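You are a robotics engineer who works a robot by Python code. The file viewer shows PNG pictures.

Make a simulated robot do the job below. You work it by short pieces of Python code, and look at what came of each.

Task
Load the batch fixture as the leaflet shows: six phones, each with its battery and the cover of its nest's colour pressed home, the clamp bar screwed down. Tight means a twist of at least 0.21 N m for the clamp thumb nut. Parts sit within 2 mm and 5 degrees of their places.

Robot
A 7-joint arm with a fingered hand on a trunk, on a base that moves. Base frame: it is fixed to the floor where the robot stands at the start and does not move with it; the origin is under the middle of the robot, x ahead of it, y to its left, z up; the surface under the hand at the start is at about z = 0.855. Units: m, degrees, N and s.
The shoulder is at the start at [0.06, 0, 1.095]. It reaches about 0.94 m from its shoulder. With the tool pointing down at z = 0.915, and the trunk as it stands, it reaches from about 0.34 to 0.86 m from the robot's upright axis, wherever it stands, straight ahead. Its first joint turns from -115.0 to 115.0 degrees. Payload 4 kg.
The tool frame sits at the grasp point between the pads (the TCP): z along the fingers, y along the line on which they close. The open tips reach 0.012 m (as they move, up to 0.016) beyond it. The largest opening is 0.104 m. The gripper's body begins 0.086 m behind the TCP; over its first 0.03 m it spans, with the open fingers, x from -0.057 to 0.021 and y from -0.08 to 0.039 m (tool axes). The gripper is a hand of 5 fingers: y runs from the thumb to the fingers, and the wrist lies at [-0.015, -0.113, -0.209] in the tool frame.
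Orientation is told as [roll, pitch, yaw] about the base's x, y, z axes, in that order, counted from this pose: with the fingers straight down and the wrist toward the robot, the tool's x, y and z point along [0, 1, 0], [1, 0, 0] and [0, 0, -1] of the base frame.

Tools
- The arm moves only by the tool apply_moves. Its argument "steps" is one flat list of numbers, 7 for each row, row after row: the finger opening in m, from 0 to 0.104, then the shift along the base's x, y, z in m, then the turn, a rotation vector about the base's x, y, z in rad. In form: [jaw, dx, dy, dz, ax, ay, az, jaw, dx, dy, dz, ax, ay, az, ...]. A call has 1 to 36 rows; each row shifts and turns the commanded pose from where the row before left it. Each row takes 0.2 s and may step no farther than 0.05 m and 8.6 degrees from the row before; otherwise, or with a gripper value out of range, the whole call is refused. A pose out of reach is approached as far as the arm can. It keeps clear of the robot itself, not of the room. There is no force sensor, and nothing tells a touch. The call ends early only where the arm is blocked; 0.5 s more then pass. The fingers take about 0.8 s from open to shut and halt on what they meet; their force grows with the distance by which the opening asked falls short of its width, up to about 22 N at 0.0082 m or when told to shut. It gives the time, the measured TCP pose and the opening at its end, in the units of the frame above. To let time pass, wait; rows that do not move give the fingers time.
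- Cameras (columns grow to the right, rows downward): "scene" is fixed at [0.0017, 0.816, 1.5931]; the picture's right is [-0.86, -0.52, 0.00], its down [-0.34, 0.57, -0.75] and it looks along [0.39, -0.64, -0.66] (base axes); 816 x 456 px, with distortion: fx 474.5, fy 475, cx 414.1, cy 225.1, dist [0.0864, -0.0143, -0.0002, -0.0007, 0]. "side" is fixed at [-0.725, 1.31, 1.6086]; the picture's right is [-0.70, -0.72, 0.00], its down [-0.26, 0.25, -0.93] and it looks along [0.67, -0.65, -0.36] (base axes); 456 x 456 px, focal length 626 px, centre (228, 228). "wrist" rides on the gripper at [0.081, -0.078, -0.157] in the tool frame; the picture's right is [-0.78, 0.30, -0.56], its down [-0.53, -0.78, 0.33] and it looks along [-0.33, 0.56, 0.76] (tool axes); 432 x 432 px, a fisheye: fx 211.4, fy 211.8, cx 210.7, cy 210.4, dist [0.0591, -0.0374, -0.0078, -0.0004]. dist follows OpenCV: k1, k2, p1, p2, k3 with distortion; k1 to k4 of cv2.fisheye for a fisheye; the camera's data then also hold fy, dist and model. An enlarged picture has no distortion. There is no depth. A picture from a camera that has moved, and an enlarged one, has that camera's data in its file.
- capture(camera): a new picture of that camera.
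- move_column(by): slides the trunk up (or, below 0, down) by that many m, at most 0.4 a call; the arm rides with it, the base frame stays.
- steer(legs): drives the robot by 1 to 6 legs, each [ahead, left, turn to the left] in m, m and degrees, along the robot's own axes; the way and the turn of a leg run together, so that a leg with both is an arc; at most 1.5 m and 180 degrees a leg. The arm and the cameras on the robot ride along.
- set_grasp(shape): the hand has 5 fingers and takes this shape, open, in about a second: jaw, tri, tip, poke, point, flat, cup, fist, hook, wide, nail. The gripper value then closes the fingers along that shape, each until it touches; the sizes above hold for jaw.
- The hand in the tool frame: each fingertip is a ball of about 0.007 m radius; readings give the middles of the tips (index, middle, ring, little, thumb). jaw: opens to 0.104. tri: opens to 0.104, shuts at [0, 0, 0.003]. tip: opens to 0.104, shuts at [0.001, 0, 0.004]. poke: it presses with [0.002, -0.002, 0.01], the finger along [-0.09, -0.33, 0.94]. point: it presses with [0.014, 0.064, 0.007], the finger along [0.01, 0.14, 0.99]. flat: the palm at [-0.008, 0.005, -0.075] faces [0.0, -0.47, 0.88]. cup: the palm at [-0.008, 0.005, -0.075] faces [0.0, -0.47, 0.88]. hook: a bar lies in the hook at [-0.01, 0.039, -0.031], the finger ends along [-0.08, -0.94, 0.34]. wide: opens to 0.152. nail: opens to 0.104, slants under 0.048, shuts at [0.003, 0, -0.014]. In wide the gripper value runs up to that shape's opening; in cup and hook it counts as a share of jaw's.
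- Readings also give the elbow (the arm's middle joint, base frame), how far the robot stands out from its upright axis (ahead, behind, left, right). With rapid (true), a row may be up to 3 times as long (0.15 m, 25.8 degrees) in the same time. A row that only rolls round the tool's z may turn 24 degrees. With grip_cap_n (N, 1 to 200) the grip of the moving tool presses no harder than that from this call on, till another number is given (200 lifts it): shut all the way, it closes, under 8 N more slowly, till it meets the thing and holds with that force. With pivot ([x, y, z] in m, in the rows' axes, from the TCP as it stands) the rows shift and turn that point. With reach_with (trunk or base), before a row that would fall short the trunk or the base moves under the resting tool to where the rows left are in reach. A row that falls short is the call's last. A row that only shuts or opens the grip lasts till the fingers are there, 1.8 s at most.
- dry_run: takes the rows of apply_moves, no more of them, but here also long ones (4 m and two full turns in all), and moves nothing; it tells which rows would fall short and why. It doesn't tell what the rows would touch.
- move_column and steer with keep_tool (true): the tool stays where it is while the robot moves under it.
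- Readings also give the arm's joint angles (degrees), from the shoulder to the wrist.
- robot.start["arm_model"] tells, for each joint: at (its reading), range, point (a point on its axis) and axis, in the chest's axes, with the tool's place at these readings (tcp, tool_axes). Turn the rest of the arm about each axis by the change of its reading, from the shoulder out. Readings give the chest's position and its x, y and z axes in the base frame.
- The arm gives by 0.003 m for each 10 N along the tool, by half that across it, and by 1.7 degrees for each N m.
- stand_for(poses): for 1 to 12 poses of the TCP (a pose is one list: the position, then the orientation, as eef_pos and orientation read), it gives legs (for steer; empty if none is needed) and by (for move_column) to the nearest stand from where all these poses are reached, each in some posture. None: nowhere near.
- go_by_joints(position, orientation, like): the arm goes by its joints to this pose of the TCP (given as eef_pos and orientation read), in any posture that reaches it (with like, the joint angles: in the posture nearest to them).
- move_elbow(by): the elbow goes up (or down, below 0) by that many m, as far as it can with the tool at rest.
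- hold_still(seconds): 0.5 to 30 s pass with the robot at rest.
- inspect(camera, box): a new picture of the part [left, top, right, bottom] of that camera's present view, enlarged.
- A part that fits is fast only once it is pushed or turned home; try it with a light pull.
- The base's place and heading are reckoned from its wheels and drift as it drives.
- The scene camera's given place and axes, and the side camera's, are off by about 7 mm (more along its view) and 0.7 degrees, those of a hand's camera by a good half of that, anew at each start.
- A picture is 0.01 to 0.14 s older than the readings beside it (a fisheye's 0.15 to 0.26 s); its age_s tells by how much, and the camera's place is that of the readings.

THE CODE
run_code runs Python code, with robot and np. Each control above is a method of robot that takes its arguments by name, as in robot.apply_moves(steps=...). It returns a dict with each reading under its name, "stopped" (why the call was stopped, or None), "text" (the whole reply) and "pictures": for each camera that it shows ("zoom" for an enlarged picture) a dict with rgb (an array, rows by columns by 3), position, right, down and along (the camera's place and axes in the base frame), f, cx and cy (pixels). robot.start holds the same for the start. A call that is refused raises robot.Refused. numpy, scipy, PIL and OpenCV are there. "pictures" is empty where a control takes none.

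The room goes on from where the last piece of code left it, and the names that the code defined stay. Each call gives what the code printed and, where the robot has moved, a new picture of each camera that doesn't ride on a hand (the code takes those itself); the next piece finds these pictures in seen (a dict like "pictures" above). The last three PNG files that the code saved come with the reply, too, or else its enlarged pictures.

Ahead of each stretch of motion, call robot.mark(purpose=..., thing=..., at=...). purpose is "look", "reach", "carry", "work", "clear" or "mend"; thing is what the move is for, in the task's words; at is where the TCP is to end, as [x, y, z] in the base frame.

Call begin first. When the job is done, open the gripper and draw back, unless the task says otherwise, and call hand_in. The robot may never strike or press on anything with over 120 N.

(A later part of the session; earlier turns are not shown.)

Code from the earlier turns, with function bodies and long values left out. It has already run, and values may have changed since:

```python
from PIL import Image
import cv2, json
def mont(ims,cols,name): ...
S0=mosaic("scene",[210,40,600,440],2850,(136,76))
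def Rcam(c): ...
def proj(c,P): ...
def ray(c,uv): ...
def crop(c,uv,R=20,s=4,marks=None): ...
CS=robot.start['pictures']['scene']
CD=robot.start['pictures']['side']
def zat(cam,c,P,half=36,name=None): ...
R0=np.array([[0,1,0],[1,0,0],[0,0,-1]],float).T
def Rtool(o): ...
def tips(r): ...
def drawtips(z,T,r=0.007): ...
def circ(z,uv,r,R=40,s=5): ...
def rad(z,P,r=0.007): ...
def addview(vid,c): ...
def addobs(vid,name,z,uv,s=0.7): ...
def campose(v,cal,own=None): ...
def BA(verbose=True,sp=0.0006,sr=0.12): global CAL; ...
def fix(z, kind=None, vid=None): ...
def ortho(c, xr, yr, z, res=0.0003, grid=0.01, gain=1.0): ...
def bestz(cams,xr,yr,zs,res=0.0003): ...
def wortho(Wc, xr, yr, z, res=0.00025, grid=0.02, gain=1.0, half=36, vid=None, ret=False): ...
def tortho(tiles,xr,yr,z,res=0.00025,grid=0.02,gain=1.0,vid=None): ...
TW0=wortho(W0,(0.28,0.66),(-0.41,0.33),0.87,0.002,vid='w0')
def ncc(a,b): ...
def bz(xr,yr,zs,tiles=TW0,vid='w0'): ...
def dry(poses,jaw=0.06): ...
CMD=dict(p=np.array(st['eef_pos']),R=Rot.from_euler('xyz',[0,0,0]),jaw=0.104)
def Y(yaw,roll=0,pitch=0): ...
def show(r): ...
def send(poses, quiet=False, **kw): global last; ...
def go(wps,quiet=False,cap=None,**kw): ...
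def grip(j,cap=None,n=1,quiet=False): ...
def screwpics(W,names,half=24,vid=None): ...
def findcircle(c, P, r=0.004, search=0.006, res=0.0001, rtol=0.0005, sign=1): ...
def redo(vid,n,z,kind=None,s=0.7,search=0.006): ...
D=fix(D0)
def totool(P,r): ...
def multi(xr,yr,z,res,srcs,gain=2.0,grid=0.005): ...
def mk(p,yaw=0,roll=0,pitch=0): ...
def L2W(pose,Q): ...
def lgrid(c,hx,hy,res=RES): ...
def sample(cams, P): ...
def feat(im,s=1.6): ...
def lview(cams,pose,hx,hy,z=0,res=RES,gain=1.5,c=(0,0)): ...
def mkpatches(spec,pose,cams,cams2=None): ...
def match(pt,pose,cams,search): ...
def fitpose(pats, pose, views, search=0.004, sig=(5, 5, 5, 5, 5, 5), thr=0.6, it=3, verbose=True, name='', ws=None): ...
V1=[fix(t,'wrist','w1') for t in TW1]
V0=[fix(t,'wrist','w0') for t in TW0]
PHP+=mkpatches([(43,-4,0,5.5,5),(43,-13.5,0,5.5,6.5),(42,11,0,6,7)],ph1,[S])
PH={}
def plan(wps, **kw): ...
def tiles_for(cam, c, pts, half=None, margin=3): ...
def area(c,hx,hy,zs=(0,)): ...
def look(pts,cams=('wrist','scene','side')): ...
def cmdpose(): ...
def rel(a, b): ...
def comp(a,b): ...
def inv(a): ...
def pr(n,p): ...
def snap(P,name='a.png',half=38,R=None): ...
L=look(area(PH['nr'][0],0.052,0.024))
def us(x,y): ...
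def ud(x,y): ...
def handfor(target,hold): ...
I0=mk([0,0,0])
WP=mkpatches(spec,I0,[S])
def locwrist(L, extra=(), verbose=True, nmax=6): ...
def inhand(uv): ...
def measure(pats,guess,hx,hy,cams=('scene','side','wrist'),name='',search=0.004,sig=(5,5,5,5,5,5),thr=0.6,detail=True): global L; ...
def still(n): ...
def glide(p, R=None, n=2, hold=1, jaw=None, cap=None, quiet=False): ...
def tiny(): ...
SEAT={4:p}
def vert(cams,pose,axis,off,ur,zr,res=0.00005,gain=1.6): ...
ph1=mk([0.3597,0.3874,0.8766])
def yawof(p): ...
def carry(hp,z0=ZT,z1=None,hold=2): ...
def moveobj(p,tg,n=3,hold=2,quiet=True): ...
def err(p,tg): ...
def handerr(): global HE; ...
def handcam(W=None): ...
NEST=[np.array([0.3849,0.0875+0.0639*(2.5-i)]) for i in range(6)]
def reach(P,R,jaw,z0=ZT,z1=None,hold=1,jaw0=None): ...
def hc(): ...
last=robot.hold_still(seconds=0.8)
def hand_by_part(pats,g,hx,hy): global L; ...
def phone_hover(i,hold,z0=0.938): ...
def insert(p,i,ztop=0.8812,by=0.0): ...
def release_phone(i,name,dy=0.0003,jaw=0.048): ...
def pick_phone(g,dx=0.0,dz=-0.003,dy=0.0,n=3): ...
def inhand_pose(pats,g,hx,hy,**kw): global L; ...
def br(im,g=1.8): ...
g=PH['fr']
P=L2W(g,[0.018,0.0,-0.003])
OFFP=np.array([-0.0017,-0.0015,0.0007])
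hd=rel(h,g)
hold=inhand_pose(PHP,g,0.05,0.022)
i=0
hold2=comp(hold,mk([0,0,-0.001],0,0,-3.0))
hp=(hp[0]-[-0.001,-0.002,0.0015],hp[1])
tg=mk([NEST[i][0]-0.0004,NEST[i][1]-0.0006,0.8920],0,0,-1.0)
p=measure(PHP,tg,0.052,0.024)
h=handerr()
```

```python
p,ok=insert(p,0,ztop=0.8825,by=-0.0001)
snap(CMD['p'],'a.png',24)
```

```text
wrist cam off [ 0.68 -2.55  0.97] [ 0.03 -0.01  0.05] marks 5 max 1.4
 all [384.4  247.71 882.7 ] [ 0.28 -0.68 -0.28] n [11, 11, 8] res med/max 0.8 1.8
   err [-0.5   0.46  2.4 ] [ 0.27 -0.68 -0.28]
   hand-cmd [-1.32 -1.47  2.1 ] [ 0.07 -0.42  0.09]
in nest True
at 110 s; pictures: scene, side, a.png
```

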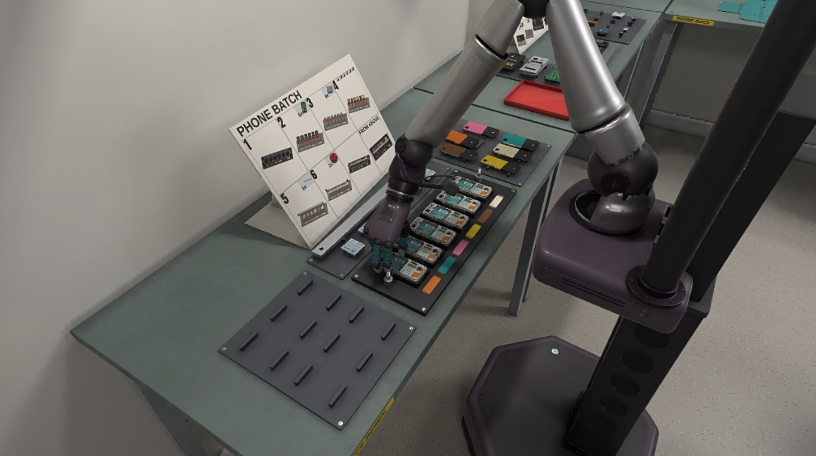

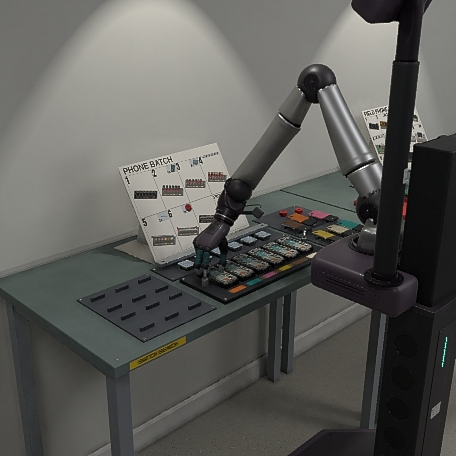

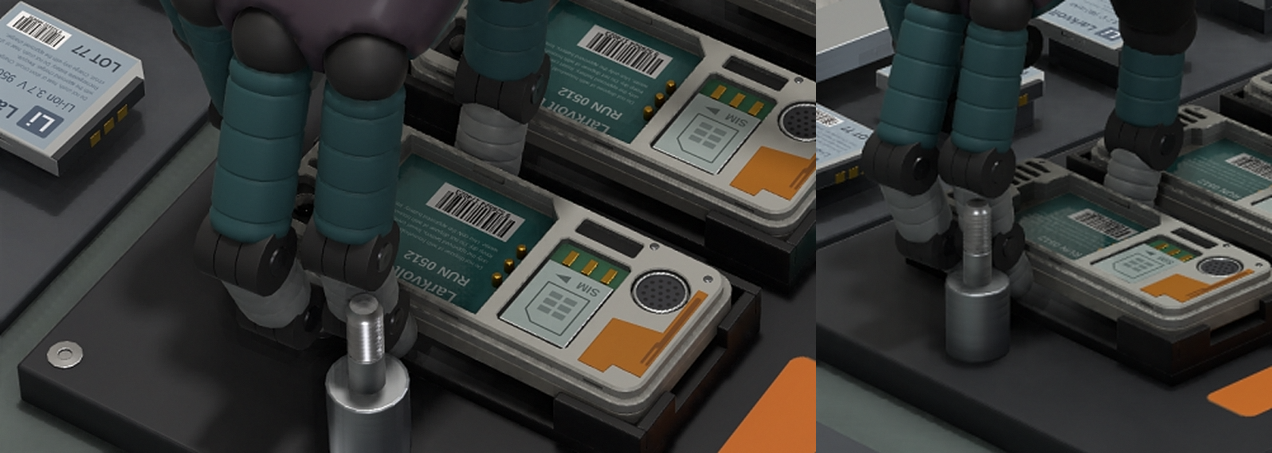

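```python
p=release_phone(0,"sixth phone",dy=0.0)
S=fix(S0)
print('batt',bz((0.496,0.53),(-0.09,-0.057),np.arange(0.868,0.875,0.0001)),bz((0.496,0.53),(0.038,0.07),np.arange(0.868,0.875,0.0001)))
a=multi((0.485,0.54),(-0.10,-0.045),0.8715,0.0001,[(TW0,'w0'),S],1.2)
b=np.hstack([lview(V1,ph1,0.0275,0.0275,res=0.0001,c=(0.0125,0)),lview([S],ph1,0.0275,0.0275,res=0.0001,c=(0.0125,0))])
Image.fromarray(np.vstack([a[:,:1100],b[:,:1100]])).save('a.png')
mont([crop(D,proj(D,[0.513,0.247,0.868]),70,5,[]),crop(S,proj(S,[0.513,0.247,0.868]),85,4.1,[])],2,'b.png')
```

```text
released all [385.25 247.19 880.59] [ 0.15 -0.01 -0.01] n [11, 9] res med/max 0.5 1.6
batt (np.float64(0.872), np.float64(0.98)) (np.float64(0.8721), np.float64(0.96))
at 112 s; pictures: scene, side, a.png, b.png
```

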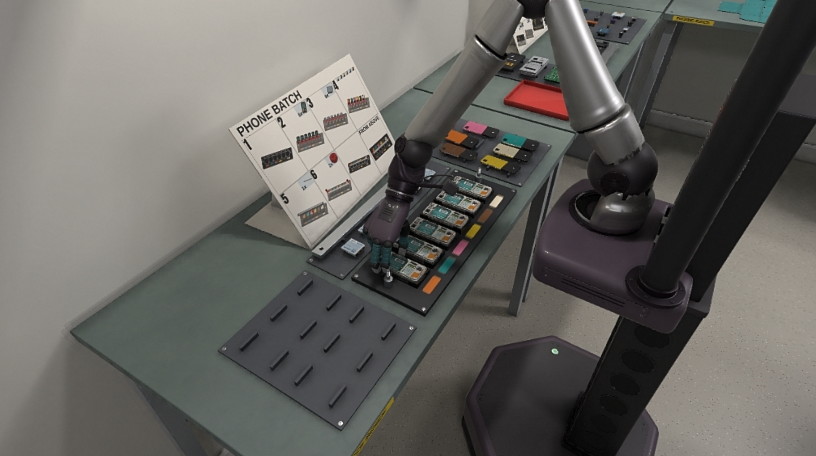

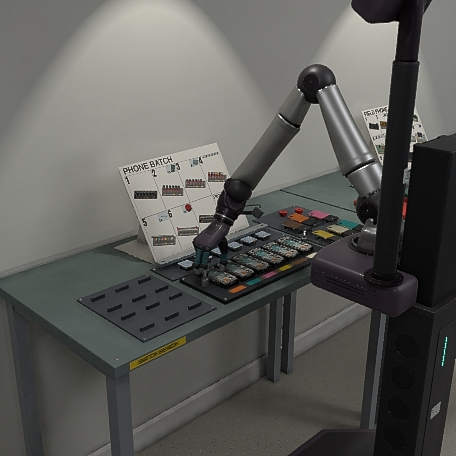

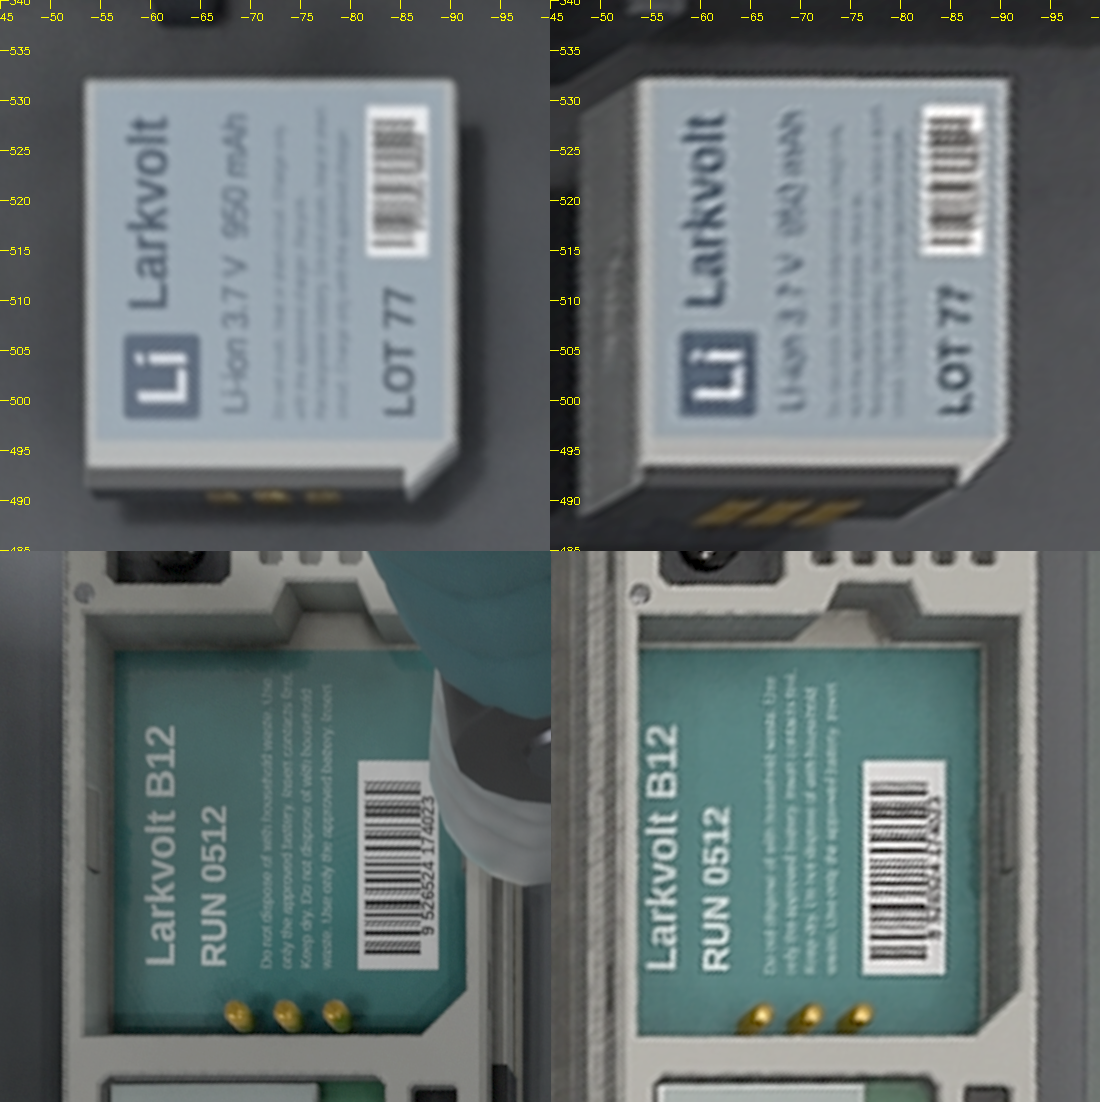

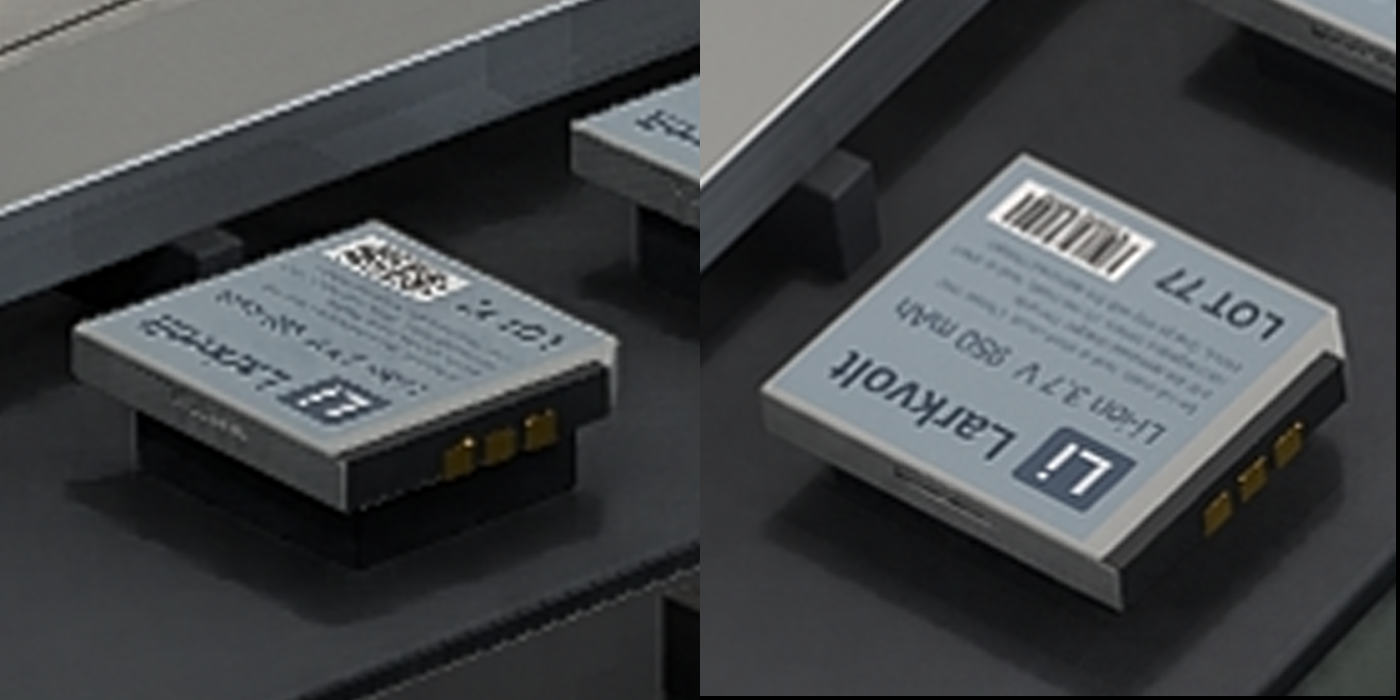

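```python
b6=mk([0.5117,-0.0721,0.8720])
Image.fromarray(np.hstack([lview(V0,b6,0.024,0.022,res=0.0001),lview([S],b6,0.024,0.022,res=0.0001)])).save('a.png')
BSPEC=[(-9.5,11,0,5,5),(2.5,12,0,4.5,4),(12,12,0,5,4),(-8,3,0,5,3),(10,3,0,6,3),(-7,-13,0,7,3),(6,-12.5,0,4.5,4),(14.5,-12.5,0,4.5,4)]
BP=mkpatches(BSPEC,b6,V0)
BT={}
for k in range(6):
    BT[k]=fitpose(BP,mk([0.5117-(0.003 if k==0 else 0),NEST[k][1]+(0.003 if k==0 else 0),0.872],-3 if k==0 else 0),[[S],[D],V0],sig=(5,5,0.1,0.05,0.05,5),name=str(k),ws=[1e-4,4e-4,1.5e-4])
GX=0.008; GZ=0.0019   # grip: 8 mm beyond the middle, TCP 1.9 mm over the top
OFFB=np.array([-0.001,-0.0015,0.001])
g=BT[0]; P=L2W(g,[GX,0,GZ])
robot.mark(purpose="reach",thing="first battery",at=P.tolist())
r=reach(P-OFFB+[0,0,0.012],Y(90+yawof(g)),0.048,z0=0.925,z1=0.915,hold=0)
SEAT[0]=measure(PHP,mk([*NEST[0],0.8803]),0.052,0.024,cams=('scene','side'),name='seated')
h=hand_by_part(BP,g,0.022,0.02)
Image.fromarray(lview(L['wrist'],g,0.03,0.035,res=0.0001)).save('b.png')
```

```text
0 [508.2  249.84 872.01] [-0.   -0.   -2.12] n [8, 8, 5] res med/max 0.5 1.1
1 [511.7  183.51 872.03] [ 0.   -0.   -0.02] n [8, 8, 8] res med/max 0.6 0.8
2 [511.72 119.63 872.05] [-0.   -0.   -0.02] n [8, 8, 8] res med/max 0.6 0.8
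3 [511.71  55.74 872.05] [-0.   -0.   -0.03] n [8, 8, 8] res med/max 0.6 0.9
4 [511.76  -8.16 872.06] [ 0.   -0.   -0.02] n [8, 8, 8] res med/max 0.7 0.9
5 [511.72 -72.09 871.96] [ 0.    0.   -0.06] n [8, 8, 8] res med/max 0.2 0.6
t 114.0 pos [0.5162, 0.2507, 0.8862] ori [-0.2, 0.3, 87.9] w 0.0485 stopped None | cmd [0.5172 0.251  0.8849] [ 0.    0.   87.88] 0.048
  tips [[0.0079, 0.0314, 0.0042], [-0.0077, 0.0312, 0.0037], [-0.0251, -0.0071, -0.055], [-0.037, -0.0085, -0.0625], [-0.0001, -0.0326, 0.0041]] q [-5.5, 44.5, 15.1, 92.4, 40.7, 39.3, -103.6] chest [0.0014, 0.0009, 1.0946]
seated all [385.29 247.16 880.54] [-0.02 -0.02 -0.03] n [14, 9] res med/max 0.5 1.7
seen [508.93 250.07 870.69] [-0.01 -0.   -2.05] n [8] res med/max 0.2 0.3
   hand-cmd [-1.48 -0.81  3.95]
at 114 s; pictures: scene, side, a.png, b.png
```

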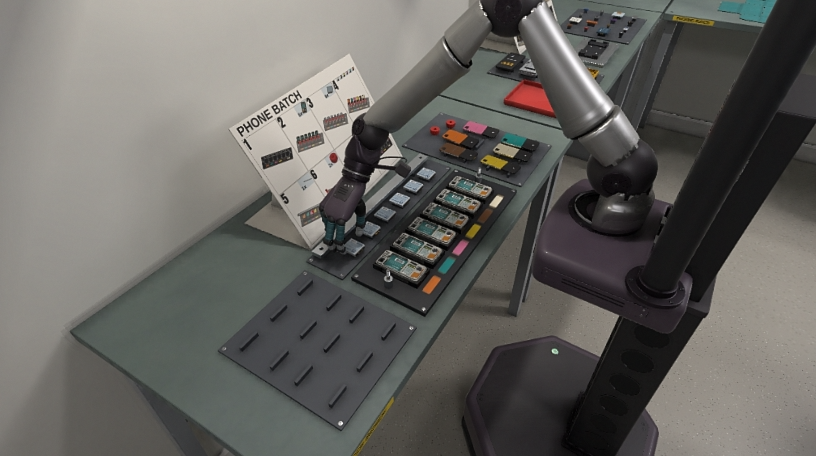

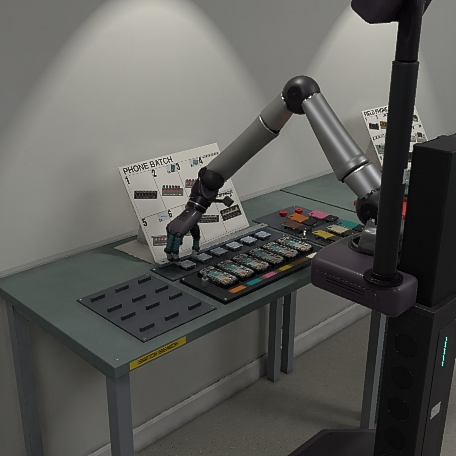

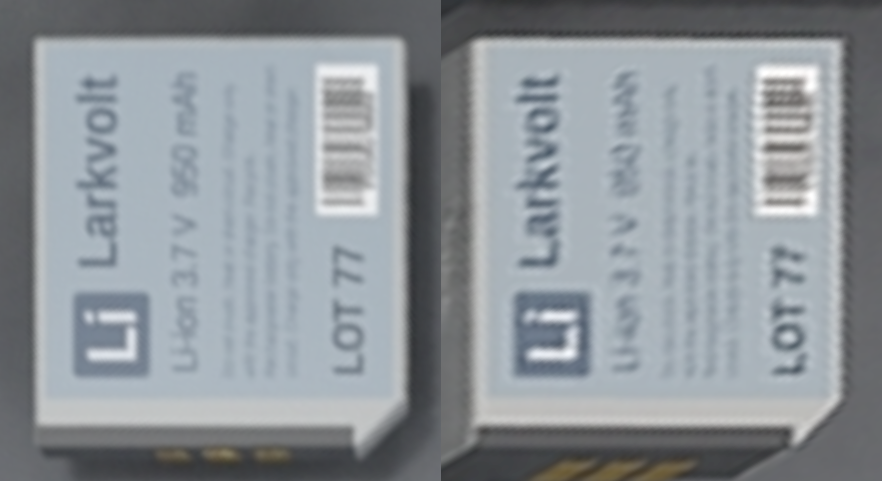

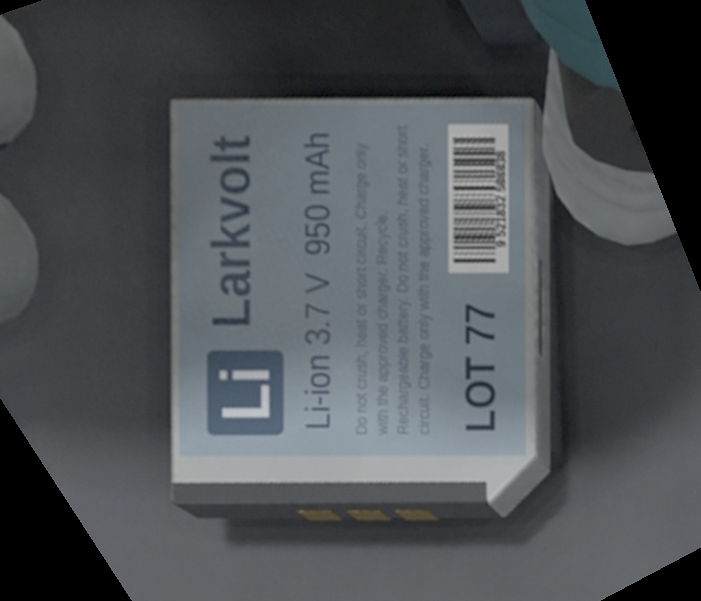

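```python
q=fitpose(BP,g,[L['wrist']],sig=(4,4,4,0.1,0.1,0.15),name='seen')
im=lview(L['wrist'],q,0.024,0.022,res=0.00005)
for x in (-0.0205,0.0205): v=int(round((0.024-x)/0.00005)); cv2.line(im,(0,v),(im.shape[1],v),(255,0,0),1)
for y in (-0.0185,0.0185): u=int(round((0.022-y)/0.00005)); cv2.line(im,(u,0),(u,im.shape[0]),(255,0,0),1)
Image.fromarray(im).save('a.png')
BP=mkpatches(BSPEC,q,L['wrist'])
r=glide([CMD['p'][0]+P[0]-h[0][0],CMD['p'][1]+P[1]-h[0][1],P[2]-0.0012],n=3,hold=1,jaw=0.045,quiet=True)
h=hand_by_part(BP,g,0.022,0.02); pr('would hold',rel(h,g))
```

```text
seen [508.93 250.07 870.69] [-0.01 -0.   -2.05] n [8] res med/max 0.2 0.3
seen [510.36 249.99 869.32] [ 0.    0.01 -2.13] n [8] res med/max 0.1 0.2
   hand-cmd [-2.04 -1.62  3.74]
would hold [ 0.84  7.48 -4.42] [  0.17   0.15 -90.  ]
at 115 s; pictures: scene, side, a.png
```

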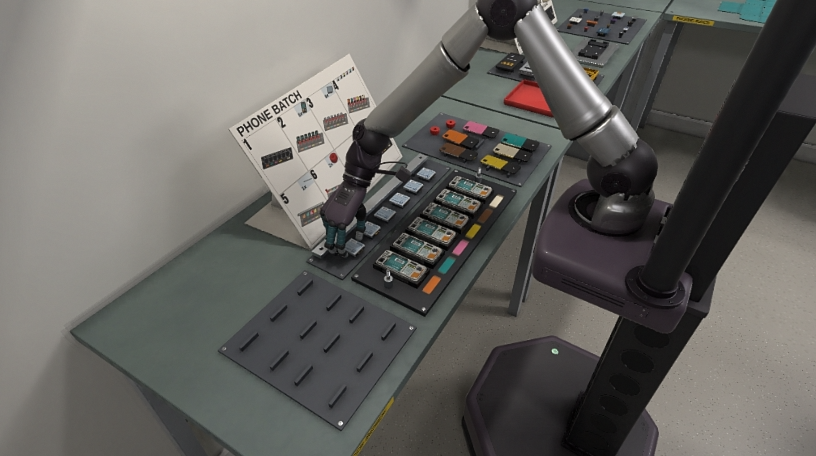

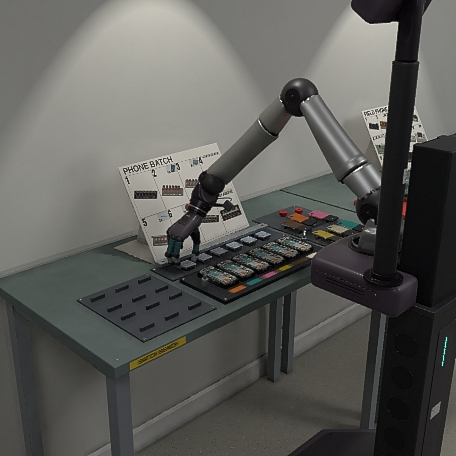

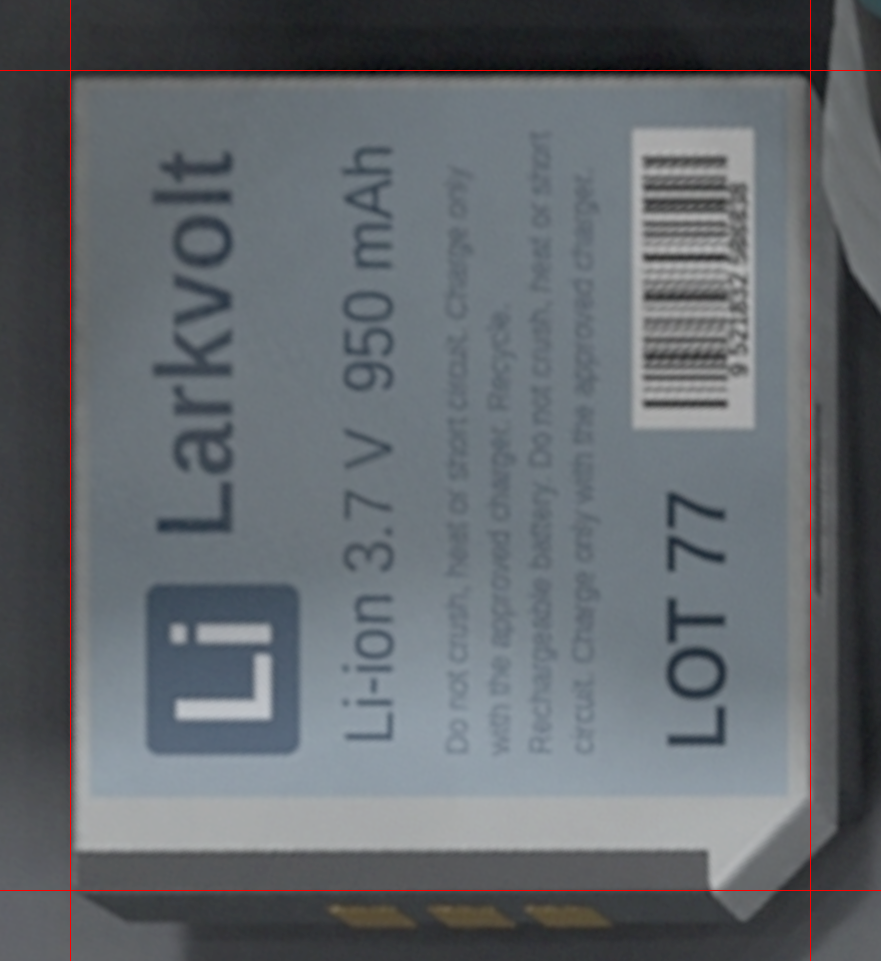

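```python
ZS=0.8804
for k in range(6):
    SEAT[k]=measure(PHP,mk([SEAT[k][0][0],SEAT[k][0][1],ZS]),0.052,0.024,cams=('scene','side'),name='seat%d'%k,sig=(2,2,0.05,0.05,0.05,2))
def worldp(pats,pose): return [dict(p,c=L2W(pose,p['c'])) for p in pats]
WP0=list(WP)
def setmarks(extra):
    global WP
    WP=WP0+sum([worldp(a,b) for a,b in extra],[])
def locwrist(L,extra=(),verbose=True,nmax=7):
    Wf=fix(L['W'],'wrist'); o=Wf['position']
    cand=[p for p in WP if np.linalg.norm(proj(Wf,p['c'])-[210.7,210.4])<190 and not inhand(proj(Wf,p['c'])) and np.linalg.norm(p['c']-o)<0.33]
    have=list(L['wrist']); n=0
    def covered(p): return sample(have,L2W(I0,lgrid(p['c'],p['hx']+0.002,p['hy']+0.002,0.002)))[1].all()
    rest=[p for p in cand if not covered(p)]
    while rest and n<nmax:
        cen=np.array([np.array(proj(Wf,c['position']+ray(c,[216,216])*0.2)) for c in have])
        p=max(rest,key=lambda p:np.linalg.norm(cen-proj(Wf,p['c']),axis=1).min()/(0.1+np.linalg.norm(p['c']-o))**1.5)
        have.append(fix(zat('wrist',Wf,p['c'],36),'wrist')); n+=1
        rest=[x for x in rest if x is not p and not covered(x)]
    pats=[dict(p,c=p['c']-o) for p in cand]
    q=fitpose(pats,(o.copy(),Y(0)),[have],search=0.004,sig=(1.2,1.2,1.2,0.15,0.15,0.15),thr=0.75,verbose=False,it=2,ws=[0.00015])
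    if q is None: return have
    ee=[x[3] for x in fitpose.obs]
    if verbose: print('  wrist cam off',((o-q[0])*1e3).round(2),(-q[1].as_rotvec(degrees=True)).round(2),'marks',len(ee),'med/max',np.median(ee),max(ee))
    Ri=q[1].inv()
    return [dict(c,position=o+Ri.apply(c['position']-q[0]),right=Ri.apply(c['right']),down=Ri.apply(c['down']),along=Ri.apply(c['along'])) for c in have]
PHN=PHP[:7]+PHP[11:]   # marks outside the bay
setmarks([(PHN,SEAT[k]) for k in range(6)]+[(BP,BT[k]) for k in range(1,6)])
p=measure(BP,g,0.022,0.02); h=handerr(); pr('would hold',rel(h,p)); fitpose(BP,g,[L['wloc']],name='wrist only')
snap(CMD['p'],'a.png',16)
```

```text
seat0 all [385.39 246.96 880.41] [ 0.   -0.01 -0.  ] n [14, 9] res med/max 0.6 1.6
seat1 all [384.35 182.8  880.4 ] [ 0.    0.01 -0.02] n [14, 10] res med/max 0.5 1.5
seat2 all [385.04 119.06 880.4 ] [0.01 0.01 0.17] n [14, 10] res med/max 0.5 1.8
seat3 all [384.86  56.12 880.4 ] [ 0.01 -0.   -0.07] n [12, 9] res med/max 0.5 2.0
seat4 all [384.51  -7.68 880.4 ] [ 0.   -0.02 -0.06] n [12, 10] res med/max 0.5 2.3
seat5 all [384.55 -72.77 880.4 ] [ 0.   -0.02 -0.05] n [12, 10] res med/max 0.4 2.3
  wrist cam off [-1.81 -0.35  1.93] [ 0.03 -0.01  0.09] marks 18 med/max 0.7 2.8
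 all [508.3  249.64 871.81] [-0.13  0.1  -2.11] n [8, 7, 6] res med/max 0.6 1.1
   hand-cmd [-1.76 -1.61  3.03] [-0.14 -0.16  0.09]
would hold [ 0.63  7.65 -3.9 ] [ 1.000e-02  2.600e-01 -9.008e+01]
wrist only [508.49 249.84 871.29] [ 0.09  0.13 -2.02] n [8] res med/max 0.0 0.1
at 115 s; pictures: a.png
```

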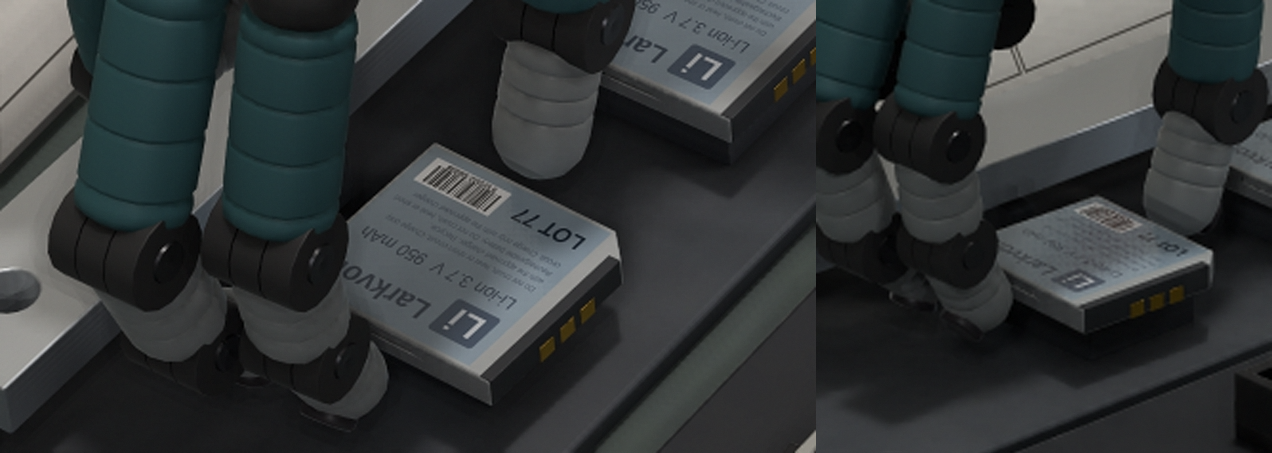

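```python
def truetips(h,r): return h[0]+np.array(r['fingertips'])@(h[1].as_matrix()@R0).T
def snaptips(h,P,name='a.png',half=16):
    a=fix(zat('scene',fix(CS),P,half)); b=fix(zat('side',fix(CD),P,half)); Tt=truetips(h,last)
    def d(z): return drawtips(dict(z,rgb=drawtips(z,Tt[:2])),Tt[4:],0.008)
    Image.fromarray(np.hstack([d(a),d(b)[:453]])).save(name)
print(last['fingertips'])
snaptips(h,CMD['p'])
Tt=truetips(h,last); c=L['wloc']
Image.fromarray(np.hstack([drawtips(dict(z,rgb=drawtips(z,Tt[:2])),Tt[4:],0.008) for z in c[:3]])).save('b.png')
```

```text
[[0.0094, 0.0289, 0.0036], [-0.0094, 0.0302, 0.004], [-0.0251, -0.0071, -0.055], [-0.0359, -0.0086, -0.0621], [0.0, -0.03, 0.0037]]
at 115 s; pictures: a.png, b.png
```

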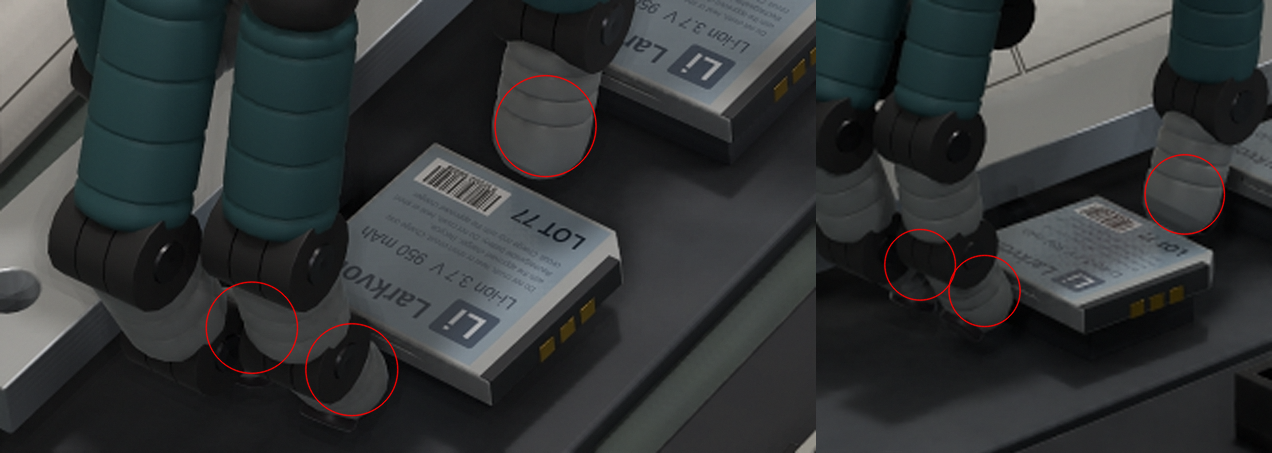

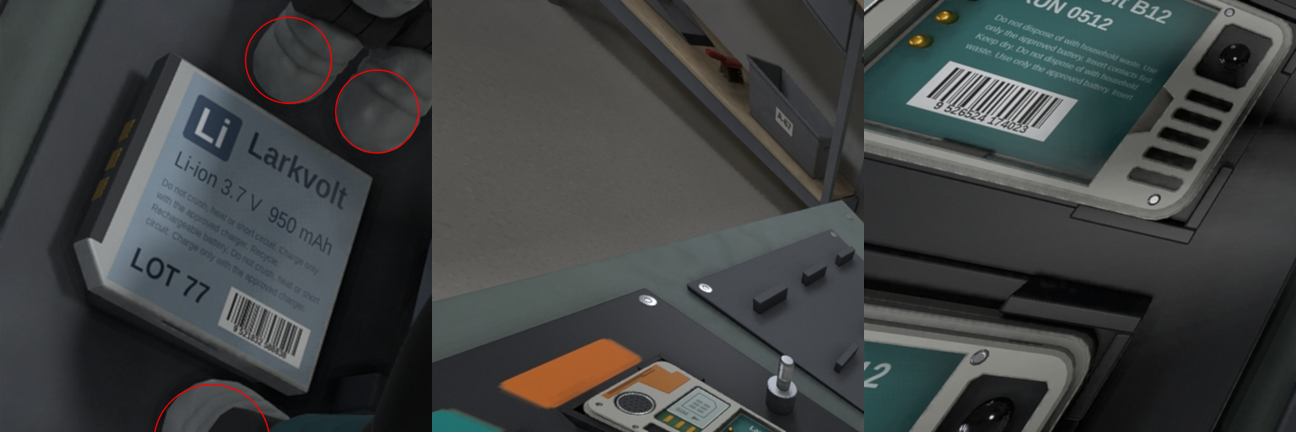

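```python
def batt_hand(g):
    global L
    L=look(area(g[0],0.022,0.02),('wrist',)); q=fitpose(BP,g,[L['wrist']],sig=(4,4,4,0.1,0.1,0.15),verbose=False,search=0.005)
    d=q[0]-L['wrist'][0]['position']; q0=q[0]-d*0.003     # template scale, found above
    h=handcam(L['W']); h=(h[0]+g[0]-q0,h[1]); print('   hand-cmd',((h[0]-CMD['p'])*1e3).round(2),'would hold',(rel(h,g)[0]*1e3).round(2)); return h
r=glide(CMD['p']+[0.0002,0.0004,-0.001],n=1,hold=1,quiet=True)
h=batt_hand(g); hz=-rel(h,g)[0][2]
if 0.0012<hz<0.0029:
    r=grip(0.0,cap=9); p=measure(BP,g,0.022,0.02); h=handerr(); hold=rel(h,p); pr('true hold',hold); snaptips(h,CMD['p'])
else: tiny()
```

```text
hand-cmd [-1.61 -1.63  2.24] would hold [ 0.41  8.09 -1.91]
t 116.6 pos [0.5167, 0.2504, 0.8723] ori [-0.2, 0.2, 87.9] w 0.0356 stopped None | cmd [0.5179 0.2508 0.8717] [ 0.    0.   87.88] 0.0
  tips [[0.0079, 0.0241, 0.0041], [-0.0093, 0.0242, 0.0029], [-0.0242, -0.0071, -0.0581], [-0.0356, -0.0086, -0.0645], [-0.001, -0.0235, 0.0022]] q [-5.0, 46.3, 15.7, 92.3, 40.9, 38.0, -105.0] chest [0.0014, 0.0009, 1.0946]
  wrist cam off [-0.72 -0.85 -0.24] [0.02 0.02 0.12] marks 18 med/max 0.5 2.8
 all [509.   249.39 871.06] [-0.94 -1.07 -2.5 ] n [8, 7, 6] res med/max 2.1 4.2
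   hand-cmd [-1.5  -1.55  1.69] [-0.14 -0.23  0.05]
true hold [-0.08  7.38 -2.31] [ -0.81  -0.84 -90.43]
at 117 s; pictures: scene, side, a.png
```

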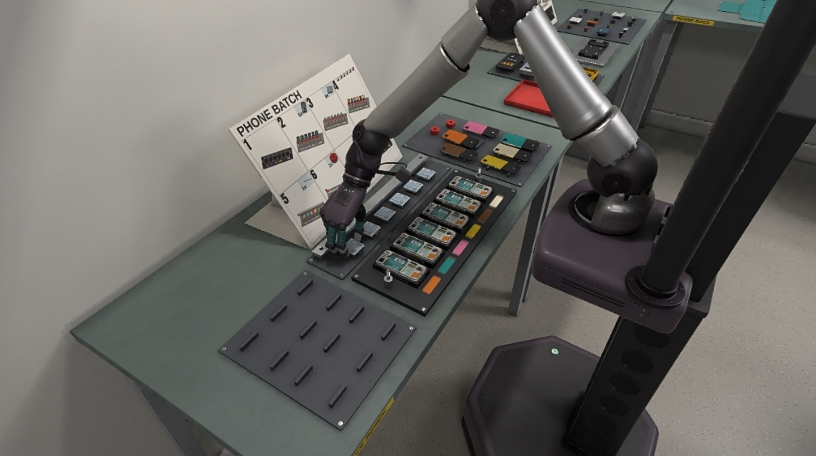

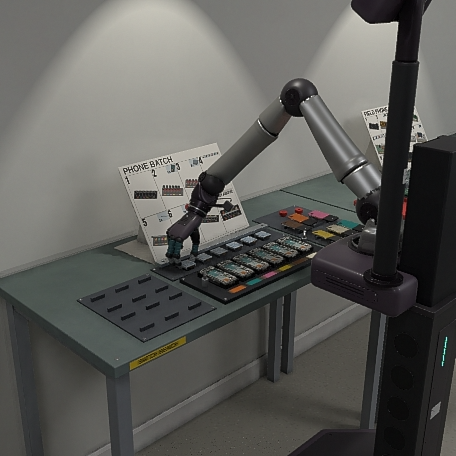

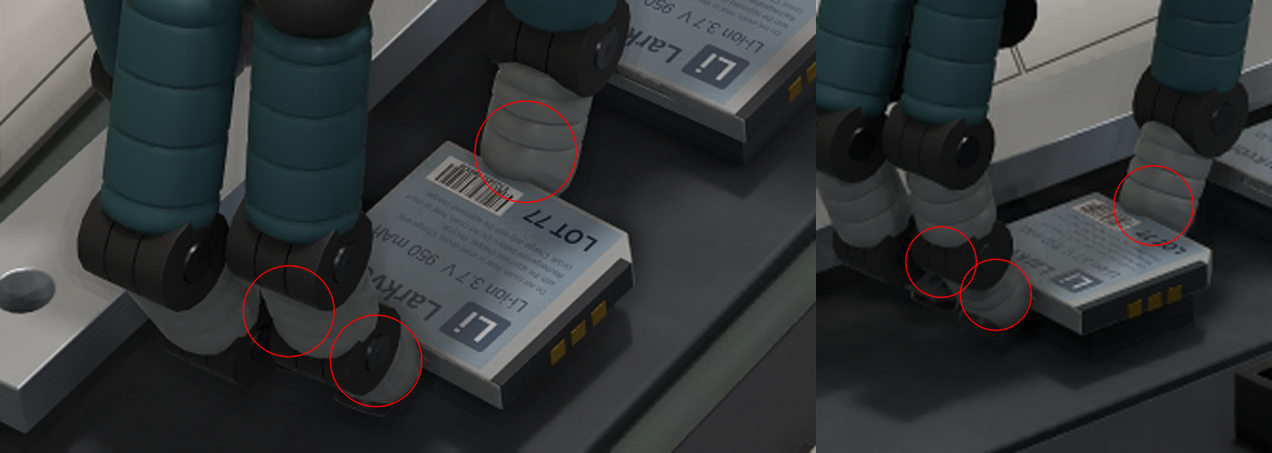

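```python
EB=np.array([-0.02045,0,-0.005])
def bpose(k,ex,ez,pitch,ey=-0.00025):
    R=SEAT[k][1]*Y(0,0,pitch); return (L2W(SEAT[k],[-0.0084+ex,ey,ez])-R.apply(EB),R)
def berr(k,p):
    e=rel(SEAT[k],(L2W(p,EB),p[1])); v=(e[0]-[-0.0084,-0.00025,0])*1e3; a=e[1].as_euler('xyz',degrees=True)
    print('   near edge: from wall %.2f, y %.2f, z %.2f; roll,pitch,yaw'%tuple(v),a.round(2)); return v,a
def hop(hp,z0,hold=1,blend=0.015):
    wps=[([CMD['p'][0],CMD['p'][1],CMD['p'][2]+0.006],None,None,0.01),([CMD['p'][0],CMD['p'][1],z0],None,None,0.02),([hp[0][0],hp[0][1],max(z0,hp[0][2]+0.008)],hp[1],None),(hp[0],None,None,0.012)]
    ps=plan(wps,blend=blend); return send(ps+[ps[-1]]*hold,quiet=True)
k=0
robot.mark(purpose="carry",thing="first battery to the phone in the orange nest",at=[0.405,SEAT[k][0][1],0.892])
hold=(hold[0],Y(-90.3))
tg=bpose(k,0.002,0.005,-13); hp=handfor(tg,hold); hp=(hp[0]-[-0.001,-0.002,0.002],hp[1]); pr('hand',hp)
r=hop(hp,0.905)
setmarks([(PHN,SEAT[j]) for j in range(6)]+[(BP,BT[j]) for j in range(1,6)])
p=measure(BP,tg,0.024,0.022); berr(k,p); h=handerr(); pr('true hold',rel(h,p))
snaptips(h,CMD['p'])
Image.fromarray(lview(L['wloc'],SEAT[k],0.03,0.035,res=0.0001,c=(0.005,0))).save('b.png')
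```

```text
hand [405.45 248.83 896.79] [-1.301e+01  7.000e-02  9.029e+01]
  wrist cam off [-0.27 -1.69  0.65] [0.05 0.02 0.01] marks 31 med/max 0.2 1.5
 all [396.02 247.45 895.74] [ -0.56 -15.72   0.37] n [8, 4, 6] res med/max 1.0 2.4
   near edge: from wall 0.70, y 0.57, z 4.98; roll,pitch,yaw [ -0.56 -15.71   0.37]
   hand-cmd [-1.67 -1.77  2.4 ] [-0.01 -0.14 -0.07]
true hold [ 0.42  8.35 -1.59] [ -0.45  -2.58 -89.88]
at 119 s; pictures: scene, side, a.png, b.png
```

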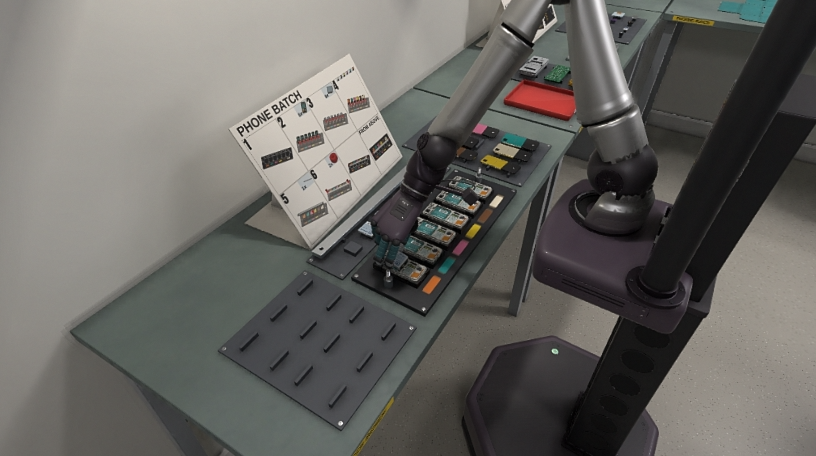

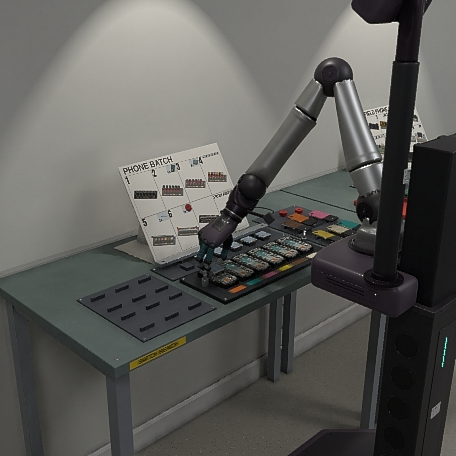

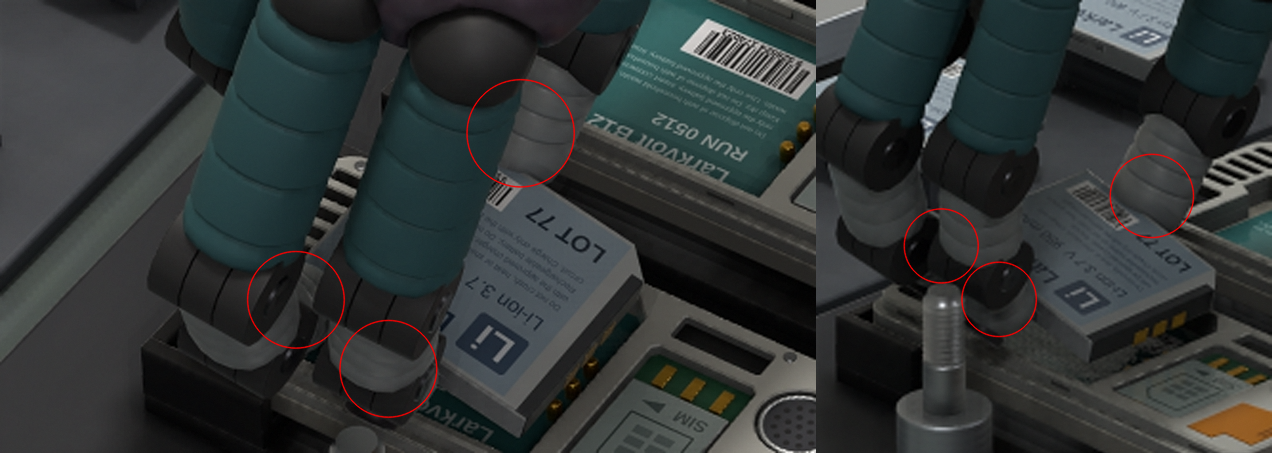

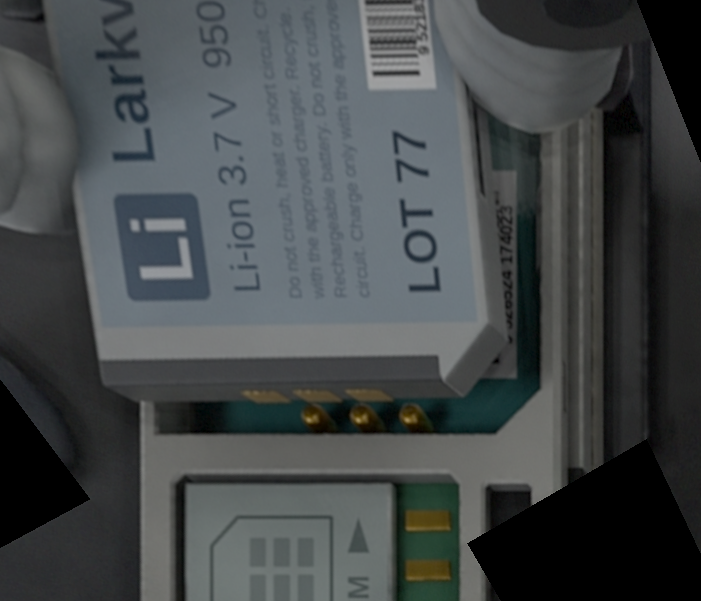

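```python
def reseat(k):
    q=fitpose(PHN,SEAT[k],[L['wloc'],L['scene'],L['side']],sig=(1,1,0.3,0.05,0.05,0.5),ws=[0.0001,0.0002,0.0004],name='phone',search=0.002); SEAT[k]=q; return q
reseat(0)
def bpose(k,ex,ez,pitch,ey=0.0):
    R=SEAT[k][1]*Y(0,0,pitch); return (L2W(SEAT[k],[-0.00835+ex,ey-0.0001,ez])-R.apply(EB),R)
def berr(k,p):
    e=rel(SEAT[k],(L2W(p,EB),p[1])); v=(e[0]-[-0.00835,-0.0001,0])*1e3; a=e[1].as_euler('xyz',degrees=True)
    print('   near edge: from wall %.2f, y %.2f, z %.2f; roll,pitch,yaw'%tuple(v),a.round(2)); return v,a
v,a=berr(k,p)
tg=bpose(k,0.0012,-0.0009,a[1],ey=-0.0002); hp=handfor(tg,rel(cmdpose(),p)); d=hp[0]-CMD['p']
r=send([(CMD['p']+[d[0],d[1],d[2]*s],hp[1],0.0) for s in (0.25,0.6,0.9,1,1)],quiet=True)
p=measure(BP,tg,0.024,0.022); reseat(k); berr(k,p); h=handerr(); pr('true hold',rel(h,p))
Image.fromarray(lview(L['wloc'],SEAT[k],0.02,0.03,res=0.0001,c=(0.0,0))).save('b.png')
```

```text
phone [385.42 246.97 880.42] [ 0.   -0.01  0.03] n [7, 7, 5] res med/max 0.3 1.4
   near edge: from wall 0.62, y 0.42, z 4.97; roll,pitch,yaw [ -0.57 -15.71   0.34]
  wrist cam off [-0.62 -1.42  1.18] [-0.03 -0.01  0.06] marks 31 med/max 0.3 5.3
 all [396.81 247.44 889.83] [  0.05 -15.84   0.3 ] n [8, 3, 6] res med/max 0.8 1.6
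phone [385.38 247.02 880.4 ] [ 0.01 -0.    0.07] n [7, 7, 5] res med/max 0.3 1.2
   near edge: from wall 1.48, y 0.45, z -0.96; roll,pitch,yaw [  0.05 -15.83   0.23]
   hand-cmd [-1.65 -1.08  2.51] [ 0.04 -0.18  0.16]
true hold [ 0.51  8.2  -1.8 ] [ -0.45  -2.65 -89.83]
at 120 s; pictures: scene, side, b.png
```

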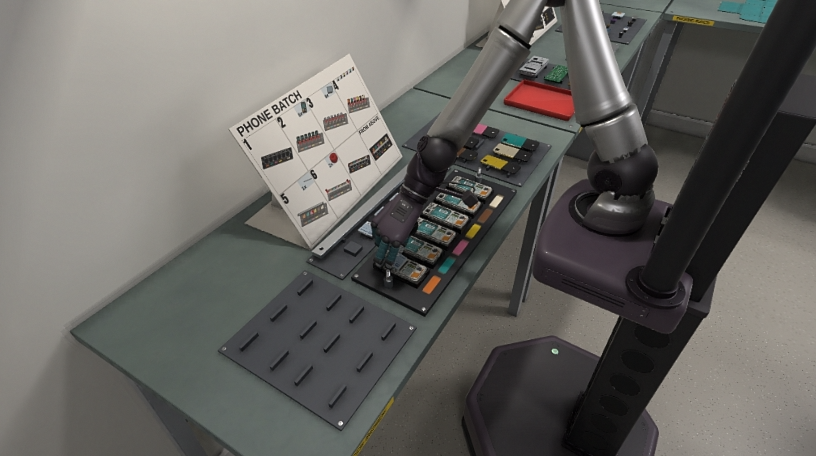

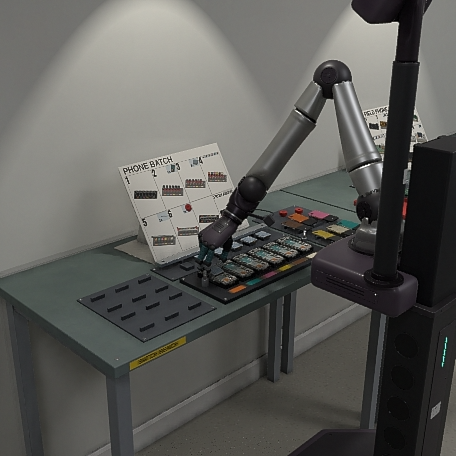

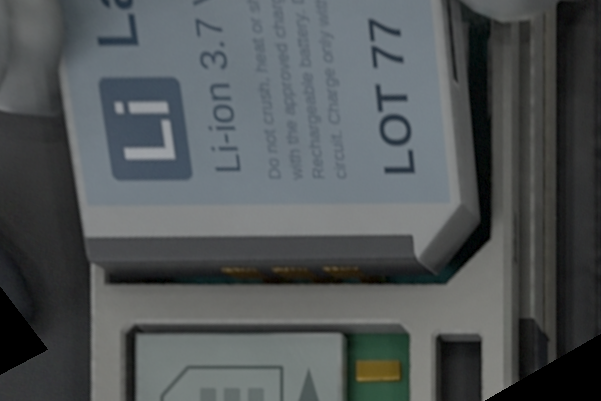

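```python
BY=0.00012
def bpose(k,ex,ez,pitch,ey=0.0):
    R=SEAT[k][1]*Y(0,0,pitch); return (L2W(SEAT[k],[-0.00835+ex,ey+BY,ez])-R.apply(EB),R)
def berr(k,p):
    e=rel(SEAT[k],(L2W(p,EB),p[1])); v=(e[0]-[-0.00835,BY,0])*1e3; a=e[1].as_euler('xyz',degrees=True)
    print('   near edge: from wall %.2f, y %.2f, z %.2f; roll,pitch,yaw'%tuple(v),a.round(2)); return v,a
r=glide(CMD['p']+[-0.0012,-0.0003,-0.0005],Y(-0.2)*CMD['R'],n=1,hold=1,quiet=True)
p=measure(BP,p,0.024,0.022); v,a=berr(k,p); h=handerr(); tiny()
```

```text
wrist cam off [ 0.16 -0.94 -0.31] [ 0.08 -0.02  0.08] marks 31 med/max 0.4 5.4
 all [396.   246.45 888.93] [  0.11 -15.53   0.12] n [8, 3, 6] res med/max 0.7 1.7
   near edge: from wall 0.61, y -0.71, z -1.76; roll,pitch,yaw [  0.1  -15.52   0.06]
   hand-cmd [-1.21 -1.7   1.83] [ 0.11 -0.21  0.29]
at 121 s; pictures: scene, side, t.png
```

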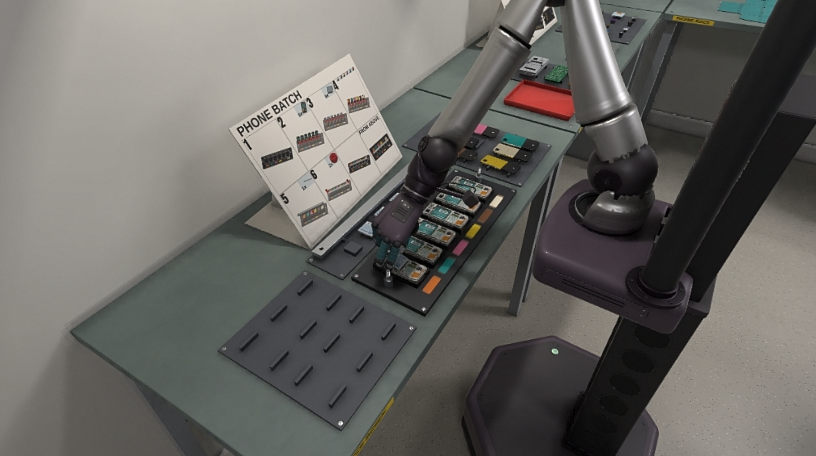

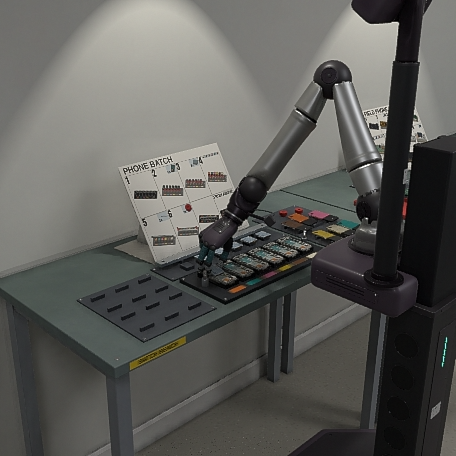

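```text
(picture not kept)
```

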